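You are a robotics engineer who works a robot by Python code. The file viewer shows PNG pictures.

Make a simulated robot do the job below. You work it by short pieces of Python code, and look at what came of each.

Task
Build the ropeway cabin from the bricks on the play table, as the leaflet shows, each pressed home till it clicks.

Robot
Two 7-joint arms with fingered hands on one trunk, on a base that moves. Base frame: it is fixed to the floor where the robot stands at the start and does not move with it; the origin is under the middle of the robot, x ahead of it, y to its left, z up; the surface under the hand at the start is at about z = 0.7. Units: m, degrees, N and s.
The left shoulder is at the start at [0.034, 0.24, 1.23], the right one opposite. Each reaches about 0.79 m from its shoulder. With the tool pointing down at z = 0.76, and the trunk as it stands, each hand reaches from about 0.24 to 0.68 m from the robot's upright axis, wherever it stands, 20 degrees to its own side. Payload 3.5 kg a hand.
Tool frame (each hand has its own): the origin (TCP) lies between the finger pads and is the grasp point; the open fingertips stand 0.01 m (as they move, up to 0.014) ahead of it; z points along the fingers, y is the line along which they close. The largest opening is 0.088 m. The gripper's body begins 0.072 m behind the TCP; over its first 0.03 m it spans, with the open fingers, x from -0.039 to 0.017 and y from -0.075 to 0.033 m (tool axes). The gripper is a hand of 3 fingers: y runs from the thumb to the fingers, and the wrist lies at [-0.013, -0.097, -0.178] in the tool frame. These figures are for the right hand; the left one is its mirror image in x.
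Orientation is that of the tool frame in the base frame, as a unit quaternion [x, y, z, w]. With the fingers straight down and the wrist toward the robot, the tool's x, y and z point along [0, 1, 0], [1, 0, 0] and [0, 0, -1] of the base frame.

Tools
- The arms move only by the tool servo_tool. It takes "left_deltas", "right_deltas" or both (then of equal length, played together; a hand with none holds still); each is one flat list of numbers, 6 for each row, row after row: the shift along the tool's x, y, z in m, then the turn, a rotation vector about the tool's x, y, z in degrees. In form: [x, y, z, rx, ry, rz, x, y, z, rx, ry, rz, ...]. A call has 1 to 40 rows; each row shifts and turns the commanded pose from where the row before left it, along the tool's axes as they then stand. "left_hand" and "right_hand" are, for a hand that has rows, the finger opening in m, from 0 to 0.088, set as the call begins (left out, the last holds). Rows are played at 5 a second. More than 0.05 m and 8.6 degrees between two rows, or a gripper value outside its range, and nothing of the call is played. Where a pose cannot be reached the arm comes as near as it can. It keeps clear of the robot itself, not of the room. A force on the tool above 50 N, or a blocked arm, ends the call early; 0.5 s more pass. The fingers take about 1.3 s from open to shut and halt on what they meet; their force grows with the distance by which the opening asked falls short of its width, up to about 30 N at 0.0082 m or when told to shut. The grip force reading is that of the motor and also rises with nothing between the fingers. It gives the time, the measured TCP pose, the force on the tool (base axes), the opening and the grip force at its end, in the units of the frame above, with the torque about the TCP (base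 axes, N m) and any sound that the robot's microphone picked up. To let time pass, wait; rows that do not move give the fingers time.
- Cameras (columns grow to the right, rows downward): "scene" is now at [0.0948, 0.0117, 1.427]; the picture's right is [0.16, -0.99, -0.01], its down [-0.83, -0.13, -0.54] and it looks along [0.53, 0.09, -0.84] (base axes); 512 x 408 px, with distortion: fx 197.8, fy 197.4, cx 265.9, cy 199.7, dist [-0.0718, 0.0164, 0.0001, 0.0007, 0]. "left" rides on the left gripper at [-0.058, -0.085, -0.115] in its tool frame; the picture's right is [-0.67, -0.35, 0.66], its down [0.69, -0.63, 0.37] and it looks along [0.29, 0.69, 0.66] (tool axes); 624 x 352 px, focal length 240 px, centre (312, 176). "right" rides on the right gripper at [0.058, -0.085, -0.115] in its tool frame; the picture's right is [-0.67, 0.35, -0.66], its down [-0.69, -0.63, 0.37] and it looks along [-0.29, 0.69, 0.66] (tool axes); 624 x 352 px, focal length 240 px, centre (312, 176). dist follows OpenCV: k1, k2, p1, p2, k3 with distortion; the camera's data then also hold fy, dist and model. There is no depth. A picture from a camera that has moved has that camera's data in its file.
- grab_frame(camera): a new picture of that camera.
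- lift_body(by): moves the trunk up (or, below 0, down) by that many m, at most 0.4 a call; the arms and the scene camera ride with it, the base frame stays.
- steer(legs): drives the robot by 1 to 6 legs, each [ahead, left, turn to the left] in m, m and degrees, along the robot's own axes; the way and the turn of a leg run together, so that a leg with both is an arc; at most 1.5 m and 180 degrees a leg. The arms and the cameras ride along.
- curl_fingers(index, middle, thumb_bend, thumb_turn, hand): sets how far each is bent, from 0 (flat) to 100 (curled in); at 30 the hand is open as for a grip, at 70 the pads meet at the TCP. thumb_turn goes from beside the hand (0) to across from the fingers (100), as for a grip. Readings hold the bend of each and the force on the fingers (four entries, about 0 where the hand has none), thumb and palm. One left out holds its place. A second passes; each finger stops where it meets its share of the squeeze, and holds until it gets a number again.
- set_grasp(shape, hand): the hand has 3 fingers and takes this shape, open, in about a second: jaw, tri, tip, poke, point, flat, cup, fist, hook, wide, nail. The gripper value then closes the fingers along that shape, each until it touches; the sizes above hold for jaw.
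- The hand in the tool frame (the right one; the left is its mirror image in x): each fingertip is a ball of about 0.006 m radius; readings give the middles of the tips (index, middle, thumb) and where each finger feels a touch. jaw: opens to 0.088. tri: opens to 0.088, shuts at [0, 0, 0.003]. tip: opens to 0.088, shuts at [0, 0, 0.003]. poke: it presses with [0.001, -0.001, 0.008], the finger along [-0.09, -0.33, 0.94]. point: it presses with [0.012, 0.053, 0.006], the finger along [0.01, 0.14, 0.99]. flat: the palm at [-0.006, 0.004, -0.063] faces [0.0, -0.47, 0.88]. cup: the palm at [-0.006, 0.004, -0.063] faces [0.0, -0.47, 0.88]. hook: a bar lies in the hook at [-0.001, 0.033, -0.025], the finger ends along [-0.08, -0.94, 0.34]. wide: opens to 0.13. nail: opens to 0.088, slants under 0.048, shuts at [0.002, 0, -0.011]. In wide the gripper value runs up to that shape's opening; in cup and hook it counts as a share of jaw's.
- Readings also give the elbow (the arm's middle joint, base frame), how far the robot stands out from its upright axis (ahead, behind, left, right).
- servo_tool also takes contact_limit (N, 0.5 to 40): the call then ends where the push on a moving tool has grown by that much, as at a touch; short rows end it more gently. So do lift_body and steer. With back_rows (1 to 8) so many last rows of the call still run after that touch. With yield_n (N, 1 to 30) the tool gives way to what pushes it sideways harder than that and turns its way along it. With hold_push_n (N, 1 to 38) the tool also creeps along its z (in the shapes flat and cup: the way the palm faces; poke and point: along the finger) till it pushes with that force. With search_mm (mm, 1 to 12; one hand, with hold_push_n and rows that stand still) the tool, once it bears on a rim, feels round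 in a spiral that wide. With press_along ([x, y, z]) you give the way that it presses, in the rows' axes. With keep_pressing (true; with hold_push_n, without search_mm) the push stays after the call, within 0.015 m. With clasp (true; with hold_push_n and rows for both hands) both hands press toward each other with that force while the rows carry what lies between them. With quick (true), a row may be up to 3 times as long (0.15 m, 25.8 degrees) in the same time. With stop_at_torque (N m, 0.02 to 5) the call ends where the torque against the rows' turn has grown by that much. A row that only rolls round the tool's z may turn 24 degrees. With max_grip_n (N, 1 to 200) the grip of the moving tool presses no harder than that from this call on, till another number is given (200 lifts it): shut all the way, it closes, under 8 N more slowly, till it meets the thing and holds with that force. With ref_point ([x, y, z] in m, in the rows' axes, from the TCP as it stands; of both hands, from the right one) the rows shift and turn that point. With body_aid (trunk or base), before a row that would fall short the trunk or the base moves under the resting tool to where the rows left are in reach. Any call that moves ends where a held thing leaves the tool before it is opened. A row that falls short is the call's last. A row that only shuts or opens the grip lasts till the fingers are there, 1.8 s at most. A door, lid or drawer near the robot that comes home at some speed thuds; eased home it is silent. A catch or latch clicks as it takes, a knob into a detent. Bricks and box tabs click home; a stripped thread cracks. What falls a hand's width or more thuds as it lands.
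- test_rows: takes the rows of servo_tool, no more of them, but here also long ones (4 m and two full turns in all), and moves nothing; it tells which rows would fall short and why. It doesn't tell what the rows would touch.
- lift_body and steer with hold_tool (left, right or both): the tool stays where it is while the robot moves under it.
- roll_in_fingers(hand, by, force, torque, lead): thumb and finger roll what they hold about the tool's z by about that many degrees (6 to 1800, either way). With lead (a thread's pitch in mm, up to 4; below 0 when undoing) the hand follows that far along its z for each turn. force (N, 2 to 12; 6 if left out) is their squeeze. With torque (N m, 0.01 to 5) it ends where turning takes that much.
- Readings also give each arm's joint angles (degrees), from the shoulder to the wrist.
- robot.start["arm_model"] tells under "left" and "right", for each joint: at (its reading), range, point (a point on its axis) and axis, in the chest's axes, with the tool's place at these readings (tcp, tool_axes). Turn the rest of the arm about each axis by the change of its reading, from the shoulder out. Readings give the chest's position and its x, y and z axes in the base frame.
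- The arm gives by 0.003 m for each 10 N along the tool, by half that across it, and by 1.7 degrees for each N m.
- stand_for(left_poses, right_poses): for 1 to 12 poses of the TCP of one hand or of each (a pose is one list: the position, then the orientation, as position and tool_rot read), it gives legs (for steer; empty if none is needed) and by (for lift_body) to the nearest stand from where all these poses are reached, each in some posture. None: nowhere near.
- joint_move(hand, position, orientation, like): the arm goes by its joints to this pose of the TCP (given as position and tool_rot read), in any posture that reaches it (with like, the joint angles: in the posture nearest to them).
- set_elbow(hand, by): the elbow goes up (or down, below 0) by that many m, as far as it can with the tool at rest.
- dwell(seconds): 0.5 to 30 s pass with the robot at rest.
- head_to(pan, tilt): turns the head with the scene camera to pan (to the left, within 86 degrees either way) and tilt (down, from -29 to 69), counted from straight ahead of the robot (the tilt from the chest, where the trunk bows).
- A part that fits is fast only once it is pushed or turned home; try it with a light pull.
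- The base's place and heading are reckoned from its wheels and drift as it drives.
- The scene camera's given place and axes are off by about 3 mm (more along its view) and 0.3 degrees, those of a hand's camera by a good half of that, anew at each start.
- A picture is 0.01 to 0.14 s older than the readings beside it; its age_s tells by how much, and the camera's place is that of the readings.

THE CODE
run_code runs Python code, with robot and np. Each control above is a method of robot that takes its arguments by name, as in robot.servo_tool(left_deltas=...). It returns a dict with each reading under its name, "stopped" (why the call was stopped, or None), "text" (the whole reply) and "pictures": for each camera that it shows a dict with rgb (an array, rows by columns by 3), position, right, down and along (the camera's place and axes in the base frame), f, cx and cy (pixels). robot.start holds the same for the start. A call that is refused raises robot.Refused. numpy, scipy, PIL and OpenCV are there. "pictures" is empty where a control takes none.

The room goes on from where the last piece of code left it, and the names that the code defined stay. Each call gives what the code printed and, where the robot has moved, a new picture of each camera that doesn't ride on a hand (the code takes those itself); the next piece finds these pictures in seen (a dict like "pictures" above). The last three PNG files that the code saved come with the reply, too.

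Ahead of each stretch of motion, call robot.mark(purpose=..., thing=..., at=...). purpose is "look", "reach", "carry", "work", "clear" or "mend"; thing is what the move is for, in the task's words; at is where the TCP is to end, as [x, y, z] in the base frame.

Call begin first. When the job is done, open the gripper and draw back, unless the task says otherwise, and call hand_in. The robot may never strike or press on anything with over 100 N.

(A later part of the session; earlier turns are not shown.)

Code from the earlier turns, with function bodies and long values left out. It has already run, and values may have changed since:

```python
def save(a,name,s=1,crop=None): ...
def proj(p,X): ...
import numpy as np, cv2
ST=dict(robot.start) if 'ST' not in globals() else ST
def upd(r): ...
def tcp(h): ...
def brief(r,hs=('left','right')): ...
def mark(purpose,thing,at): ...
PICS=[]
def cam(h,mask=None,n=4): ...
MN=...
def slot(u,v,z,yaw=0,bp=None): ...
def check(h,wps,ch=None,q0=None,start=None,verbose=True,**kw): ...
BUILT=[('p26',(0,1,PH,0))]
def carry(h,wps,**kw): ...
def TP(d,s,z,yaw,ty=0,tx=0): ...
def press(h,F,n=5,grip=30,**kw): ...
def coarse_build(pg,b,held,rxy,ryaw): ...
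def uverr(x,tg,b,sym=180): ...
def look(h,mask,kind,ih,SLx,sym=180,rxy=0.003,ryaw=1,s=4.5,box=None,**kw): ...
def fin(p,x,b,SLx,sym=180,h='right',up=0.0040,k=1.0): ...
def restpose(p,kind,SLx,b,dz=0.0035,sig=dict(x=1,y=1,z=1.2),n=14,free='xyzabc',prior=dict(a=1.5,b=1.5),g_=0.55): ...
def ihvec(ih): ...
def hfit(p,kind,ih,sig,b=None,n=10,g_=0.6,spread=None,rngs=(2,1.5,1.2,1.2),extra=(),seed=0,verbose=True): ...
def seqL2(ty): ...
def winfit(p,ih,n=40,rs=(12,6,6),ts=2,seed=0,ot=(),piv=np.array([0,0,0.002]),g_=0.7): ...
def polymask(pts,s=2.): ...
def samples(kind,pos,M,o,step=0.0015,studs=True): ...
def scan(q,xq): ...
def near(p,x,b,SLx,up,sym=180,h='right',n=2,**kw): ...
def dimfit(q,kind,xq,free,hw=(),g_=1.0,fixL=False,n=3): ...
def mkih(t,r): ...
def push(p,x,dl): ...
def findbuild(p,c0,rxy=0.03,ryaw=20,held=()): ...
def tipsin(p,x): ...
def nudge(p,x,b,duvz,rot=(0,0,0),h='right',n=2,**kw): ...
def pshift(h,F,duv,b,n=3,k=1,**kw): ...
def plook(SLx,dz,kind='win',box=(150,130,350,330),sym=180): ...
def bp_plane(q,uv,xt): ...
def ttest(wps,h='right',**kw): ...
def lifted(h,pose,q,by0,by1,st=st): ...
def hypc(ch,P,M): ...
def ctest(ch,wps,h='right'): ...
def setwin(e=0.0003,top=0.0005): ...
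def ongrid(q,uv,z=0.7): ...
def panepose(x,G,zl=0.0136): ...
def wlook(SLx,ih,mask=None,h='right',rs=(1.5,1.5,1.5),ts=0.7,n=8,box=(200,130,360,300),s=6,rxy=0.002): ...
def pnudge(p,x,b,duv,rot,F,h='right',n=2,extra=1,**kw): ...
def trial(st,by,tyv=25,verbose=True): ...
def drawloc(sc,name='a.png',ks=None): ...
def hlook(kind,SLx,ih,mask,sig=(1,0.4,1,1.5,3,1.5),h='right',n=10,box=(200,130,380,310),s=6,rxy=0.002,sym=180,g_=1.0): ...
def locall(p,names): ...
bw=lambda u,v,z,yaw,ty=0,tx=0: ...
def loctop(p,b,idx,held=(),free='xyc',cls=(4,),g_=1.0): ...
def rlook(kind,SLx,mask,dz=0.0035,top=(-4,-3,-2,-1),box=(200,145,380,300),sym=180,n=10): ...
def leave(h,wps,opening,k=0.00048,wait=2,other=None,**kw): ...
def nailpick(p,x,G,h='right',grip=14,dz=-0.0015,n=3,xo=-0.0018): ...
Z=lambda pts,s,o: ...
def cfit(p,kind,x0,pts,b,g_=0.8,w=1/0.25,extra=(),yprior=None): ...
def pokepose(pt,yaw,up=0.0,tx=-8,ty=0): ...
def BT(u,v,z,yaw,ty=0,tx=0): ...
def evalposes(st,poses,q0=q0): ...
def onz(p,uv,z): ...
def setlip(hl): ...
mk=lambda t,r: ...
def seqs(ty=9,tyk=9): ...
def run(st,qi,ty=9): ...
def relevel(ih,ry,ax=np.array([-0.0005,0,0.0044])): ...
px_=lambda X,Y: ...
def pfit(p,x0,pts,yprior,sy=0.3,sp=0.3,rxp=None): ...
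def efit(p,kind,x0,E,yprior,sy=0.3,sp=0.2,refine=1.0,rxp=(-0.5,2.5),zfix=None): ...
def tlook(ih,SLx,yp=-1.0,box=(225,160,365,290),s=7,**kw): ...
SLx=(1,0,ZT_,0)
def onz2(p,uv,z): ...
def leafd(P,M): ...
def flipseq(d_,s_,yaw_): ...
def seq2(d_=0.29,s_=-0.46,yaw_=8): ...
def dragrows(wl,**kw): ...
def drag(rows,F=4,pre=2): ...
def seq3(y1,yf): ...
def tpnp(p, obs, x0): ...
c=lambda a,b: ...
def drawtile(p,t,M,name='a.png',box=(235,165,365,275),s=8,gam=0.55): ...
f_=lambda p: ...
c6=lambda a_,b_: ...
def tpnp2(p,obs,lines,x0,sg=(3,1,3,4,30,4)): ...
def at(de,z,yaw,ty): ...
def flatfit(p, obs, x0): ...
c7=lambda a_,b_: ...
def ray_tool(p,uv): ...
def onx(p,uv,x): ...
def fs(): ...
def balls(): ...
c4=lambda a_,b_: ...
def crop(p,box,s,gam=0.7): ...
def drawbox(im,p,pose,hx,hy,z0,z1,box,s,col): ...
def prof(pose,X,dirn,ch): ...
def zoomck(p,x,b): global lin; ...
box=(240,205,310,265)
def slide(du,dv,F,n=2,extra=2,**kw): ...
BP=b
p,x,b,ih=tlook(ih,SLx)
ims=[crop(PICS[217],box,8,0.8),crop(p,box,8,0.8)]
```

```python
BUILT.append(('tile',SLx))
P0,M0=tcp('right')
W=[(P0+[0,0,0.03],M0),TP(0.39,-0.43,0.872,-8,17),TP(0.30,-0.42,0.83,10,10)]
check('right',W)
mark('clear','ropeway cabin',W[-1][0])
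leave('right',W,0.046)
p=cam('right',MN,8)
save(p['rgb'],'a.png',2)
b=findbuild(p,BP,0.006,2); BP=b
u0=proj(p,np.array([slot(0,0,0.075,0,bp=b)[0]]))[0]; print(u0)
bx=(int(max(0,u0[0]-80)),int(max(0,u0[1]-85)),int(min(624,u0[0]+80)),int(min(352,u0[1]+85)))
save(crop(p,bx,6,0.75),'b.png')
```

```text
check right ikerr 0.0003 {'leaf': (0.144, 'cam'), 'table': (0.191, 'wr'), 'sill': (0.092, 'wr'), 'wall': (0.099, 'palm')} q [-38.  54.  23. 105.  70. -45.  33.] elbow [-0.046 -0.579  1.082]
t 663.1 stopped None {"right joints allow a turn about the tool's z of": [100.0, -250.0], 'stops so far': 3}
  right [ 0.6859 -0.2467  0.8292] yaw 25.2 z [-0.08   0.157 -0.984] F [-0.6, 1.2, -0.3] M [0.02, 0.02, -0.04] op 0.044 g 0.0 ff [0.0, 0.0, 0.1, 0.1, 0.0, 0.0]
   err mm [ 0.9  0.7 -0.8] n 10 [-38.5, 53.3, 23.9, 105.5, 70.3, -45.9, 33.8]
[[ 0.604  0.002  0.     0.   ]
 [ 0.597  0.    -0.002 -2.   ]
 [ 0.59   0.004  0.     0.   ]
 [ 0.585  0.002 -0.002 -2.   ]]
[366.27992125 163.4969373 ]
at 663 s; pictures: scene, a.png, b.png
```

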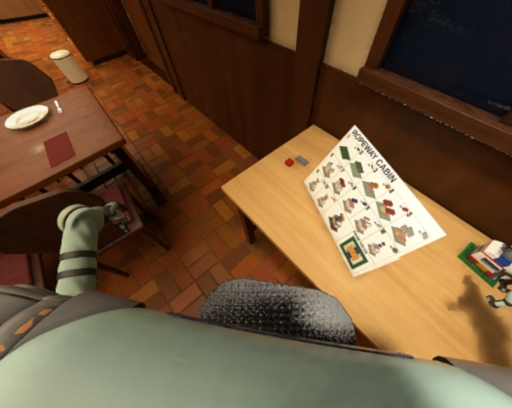

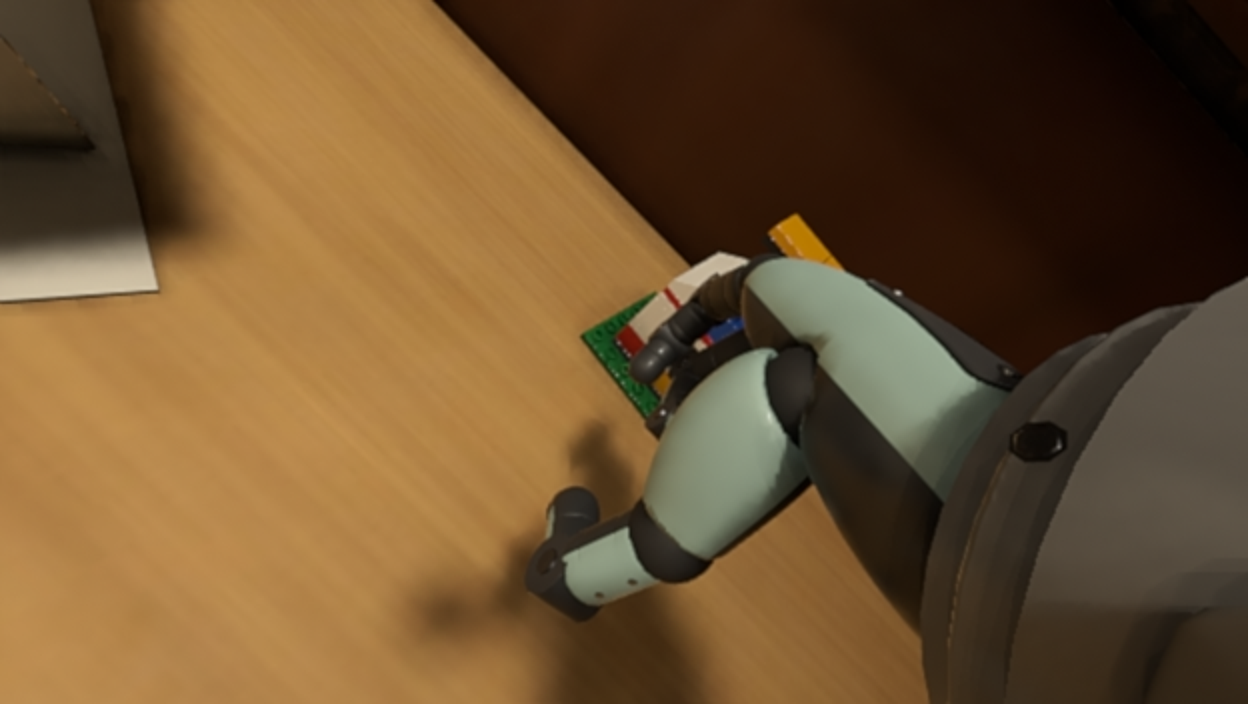

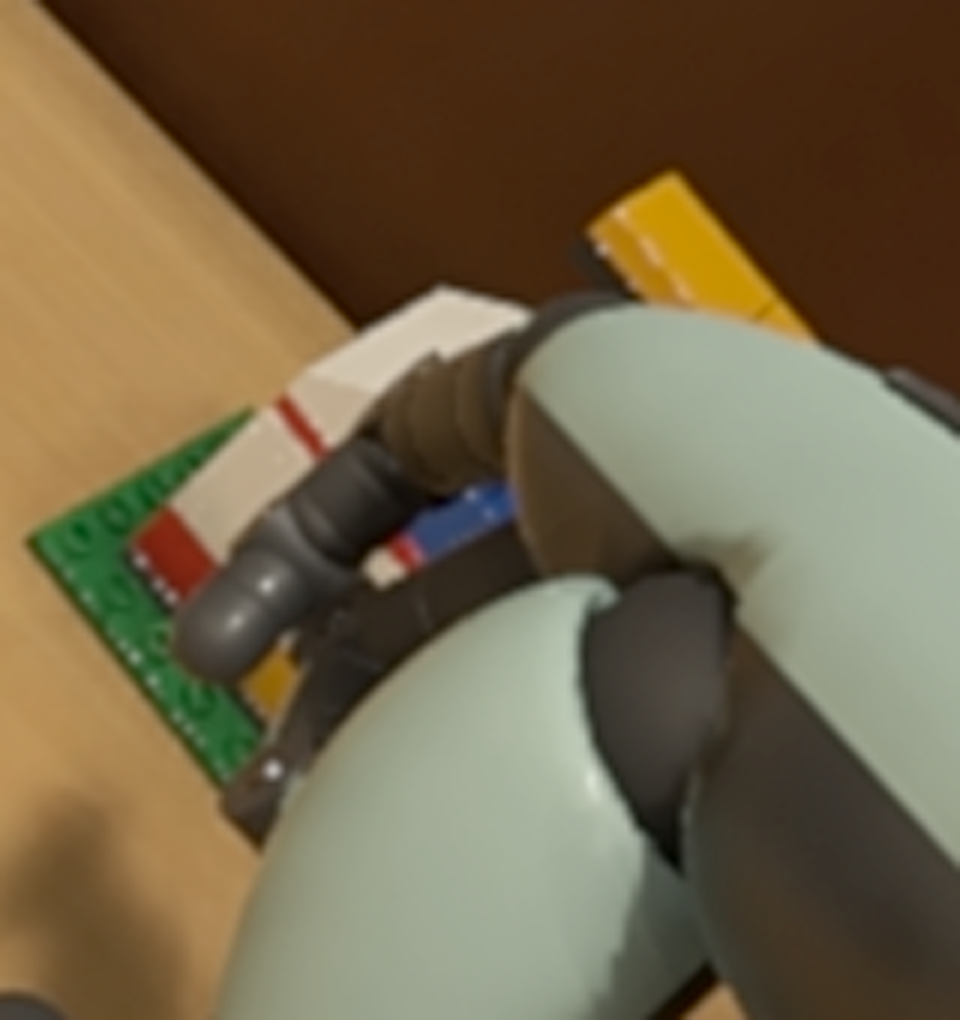

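```python
Cp=p['M'].T@(np.array(p['position'])-p['tcp']); Cr,Cd,Ca=[p['M'].T@np.array(p[k]) for k in('right','down','along')]
def simcam(P,Mt):
    q=dict(p); q.update(position=P+Mt@Cp,right=Mt@Cr,down=Mt@Cd,along=Mt@Ca,tcp=P,M=Mt); return q
pts=np.array([slot(u_,v_,z_,0,bp=b)[0] for u_,v_,z_ in[(4,-3,0),(-4,-3,0),(4,3,0),(-4,3,0),(3,-2,0.08),(-3,-2,0.08),(2,1,0.147),(-2,1,0.147),(-2,-1,0.147)]])
for cand in [(0.25,-0.47,0.80,-30,10),(0.25,-0.49,0.79,-40,15),(0.26,-0.50,0.80,-35,20),(0.25,-0.5,0.80,-45,10)]:
    U=proj(simcam(*TP(*cand)),pts); Ui=np.clip(U.round().astype(int),0,[623,351])
    print(cand,U.min(0).round(),U.max(0).round(),[int(MN[j,i]) for i,j in Ui])
print(MN[10,10],MN[300,550])
```

```text
(0.25, -0.47, 0.8, -30, 10) [183. -54.] [322. 129.] [0, 0, 0, 0, 0, 0, 0, 0, 0]
(0.25, -0.49, 0.79, -40, 15) [130. -92.] [262. 120.] [0, 0, 0, 0, 0, 0, 0, 0, 0]
(0.26, -0.5, 0.8, -35, 20) [146. -45.] [263. 140.] [0, 0, 0, 0, 0, 0, 0, 0, 0]
(0.25, -0.5, 0.8, -45, 10) [  85. -130.] [234. 112.] [0, 0, 0, 0, 0, 0, 0, 0, 0]
0 1
at 663 s; pictures: none, as the robot has not moved
```

```python
best=None
for d0 in (0.25,0.27,0.29):
  for s0 in (-0.44,-0.46,-0.48):
    for z0 in (0.81,0.83,0.85):
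      for y0 in (-30,-25,-20,-15,-10):
        for ty0 in (10,20):
            U=proj(simcam(*TP(d0,s0,z0,y0,ty0)),pts)
            if U.min()<12: continue
            Ui=np.clip(U.round().astype(int),0,[623,351])
            if any(MN[max(0,j-8):j+8,max(0,i-8):i+8].any() for i,j in Ui): continue
            cost=abs(y0-10)+abs(ty0-10)+300*abs(z0-0.83)+200*abs(s0+0.42)
            if best is None or cost<best[0]: best=(cost,(d0,s0,z0,y0,ty0))
print(best)
W=[TP(*best[1])]
check('right',W)
mark('clear','ropeway cabin',W[-1][0])
carry('right',W)
p=cam('right',MN,8)
save(p['rgb'],'a.png',2)
U=proj(p,pts)
bx=(int(max(0,U[:,0].min()-15)),int(max(0,U[:,1].min()-15)),int(min(624,U[:,0].max()+15)),int(min(352,U[:,1].max()+15)))
save(crop(p,bx,6,0.7),'b.png')
```

```text
(32.0, (0.25, -0.48, 0.83, -10, 10))
check right ikerr 0.0002 {'leaf': (0.151, 'cam'), 'table': (0.191, 'wr'), 'sill': (0.249, 'palm'), 'wall': (0.283, 'palm')} q [-46.  40.  32. 113.  56. -52.  53.] elbow [-0.125 -0.574  1.066]
check right ikerr 0.0002 {'leaf': (0.151, 'cam'), 'table': (0.191, 'wr'), 'sill': (0.249, 'palm'), 'wall': (0.283, 'palm')} q [-46.  40.  32. 113.  56. -52.  53.] elbow [-0.125 -0.574  1.066]
t 664.7 stopped None {"right joints allow a turn about the tool's z of": [180.0, -20.0], 'stops so far': 3}
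  right [ 0.6515 -0.3197  0.8327] yaw 5.6 z [-0.02   0.171 -0.985] F [-0.4, 0.4, -0.7] M [-0.02, -0.05, 0.05] op 0.044 g 0.0 ff [0.1, 0.1, 0.0, 0.0, 0.1, 0.0]
   err mm [-1.2 -1.2  2.7] deg [-0.1   0.15  0.27] q [-46.7, 39.6, 32.3, 113.4, 56.6, -51.8, 51.8] n 6
at 665 s; pictures: scene, a.png, b.png
```

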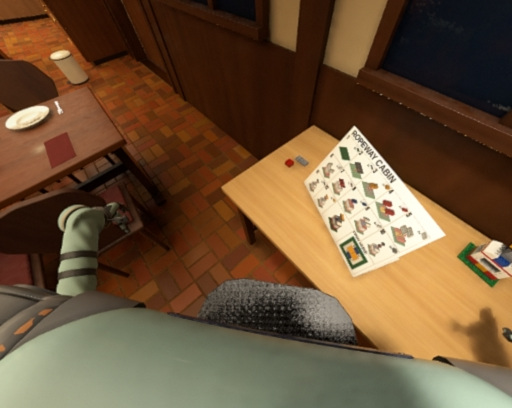

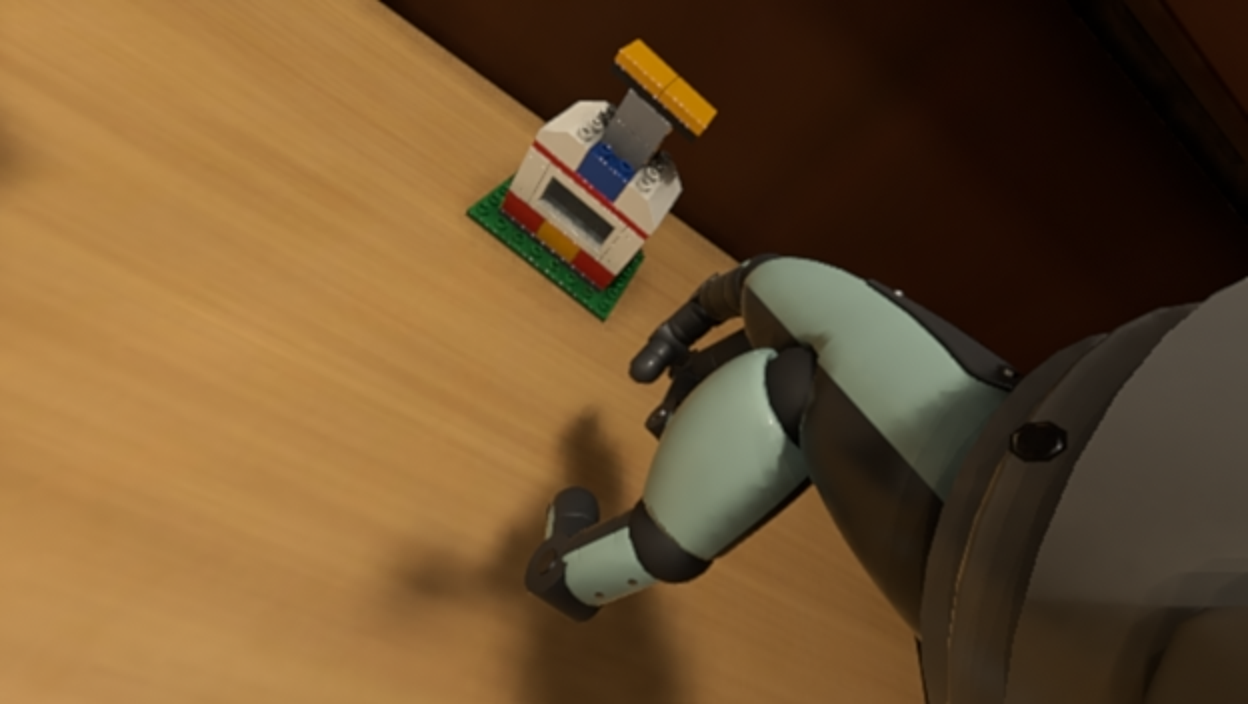

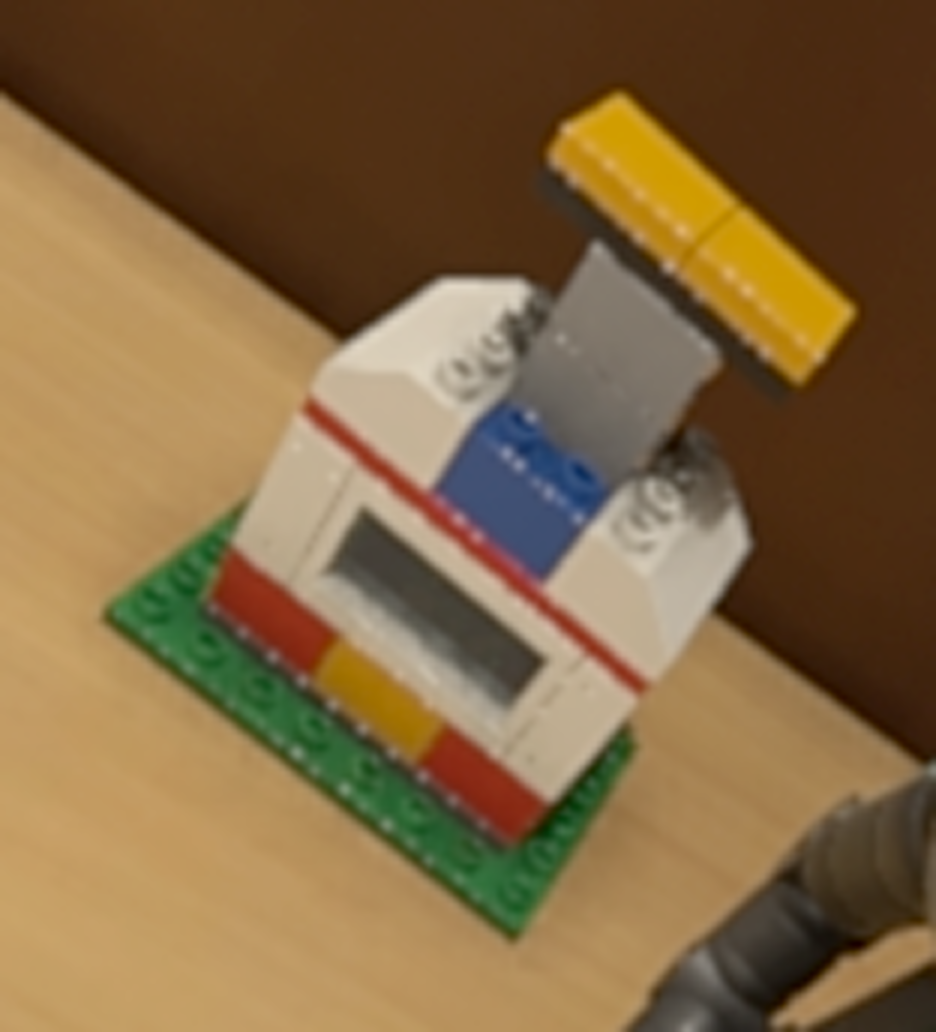

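```python
ims=[robot.grab_frame(camera='scene')['pictures']['scene']['rgb'].astype(float) for _ in range(10)]
sc=np.mean(ims,0).round().astype(np.uint8)
save(sc,'a.png',6,(280,115,460,285))
print({k:v for k,v in ST.items() if k.split('_')[0] in('left','right') and any(w in k for w in('position','opening','finger forces','ft_force','shape'))})
print(BUILT)
```

```text
{'left_position': [-0.1943, 0.4583, 0.8011], 'left_ft_force': [0.7, 0.0, 0.4], 'left_opening': 0.0764, 'left_shape': 'jaw', 'left_finger forces': [0.0, 0.0, 0.1, 0.0, 0.0, 0.1], 'right_position': [0.6515, -0.3197, 0.8327], 'right_ft_force': [-0.4, 0.4, -0.7], 'right_opening': 0.044, 'right_shape': 'nail', 'right_finger forces': [0.1, 0.1, 0.0, 0.0, 0.1, 0.0]}
[('p26', (0, 1, 0.0064, 0)), ('p26', (0, -1, 0.0064, 0)), ('b22', (0, 1, 0.0128, 0)), ('b22', (0, -1, 0.0128, 0)), ('b24', (2, 0, 0.0128, 90)), ('b24', (-2, 0, 0.0128, 90)), ('win', (0, 1.5, 0.032, 0)), ('win', (0, -1.5, 0.032, 0)), ('win', (2.5, 0, 0.032, 90)), ('win', (-2.5, 0, 0.032, 90)), ('p26', (0, 1, 0.0704, 0)), ('p26', (0, -1, 0.0704, 0)), ('b24', (0, 0, 0.07680000000000001, 90)), ('slope', (-2, 0, 0.07680000000000001, -90)), ('slope', (2, 0, 0.07680000000000001, 90)), ('b22', (0, 0, 0.096, 0)), ('b22', (0, 0, 0.1152, 0)), ('p24', (0, 0, 0.1344, 0)), ('tile', (-1, 0, 0.1408, 0)), ('tile', (1, 0, 0.1408, 0))]
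at 665 s; pictures: a.png
```

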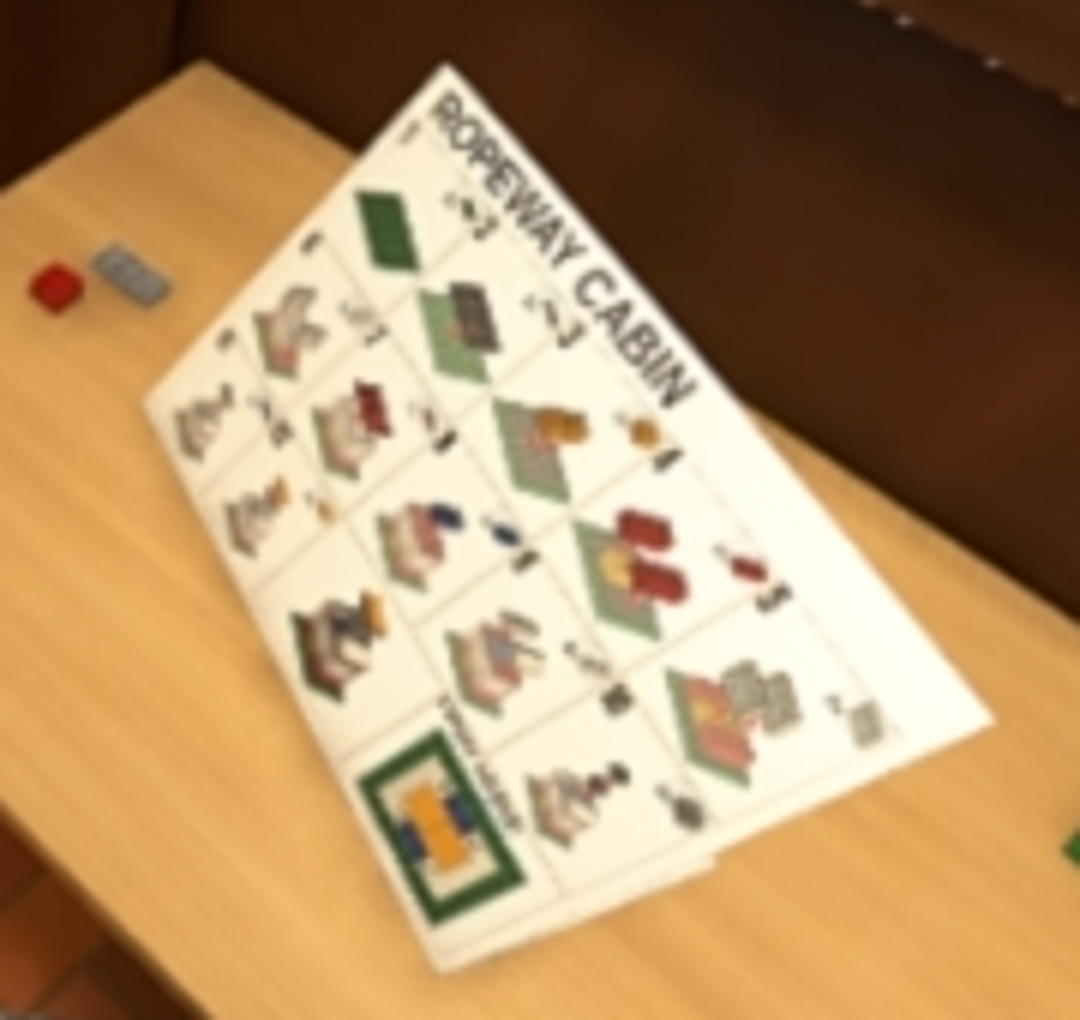

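Request:
hand_in()

```text
Handed in.
```

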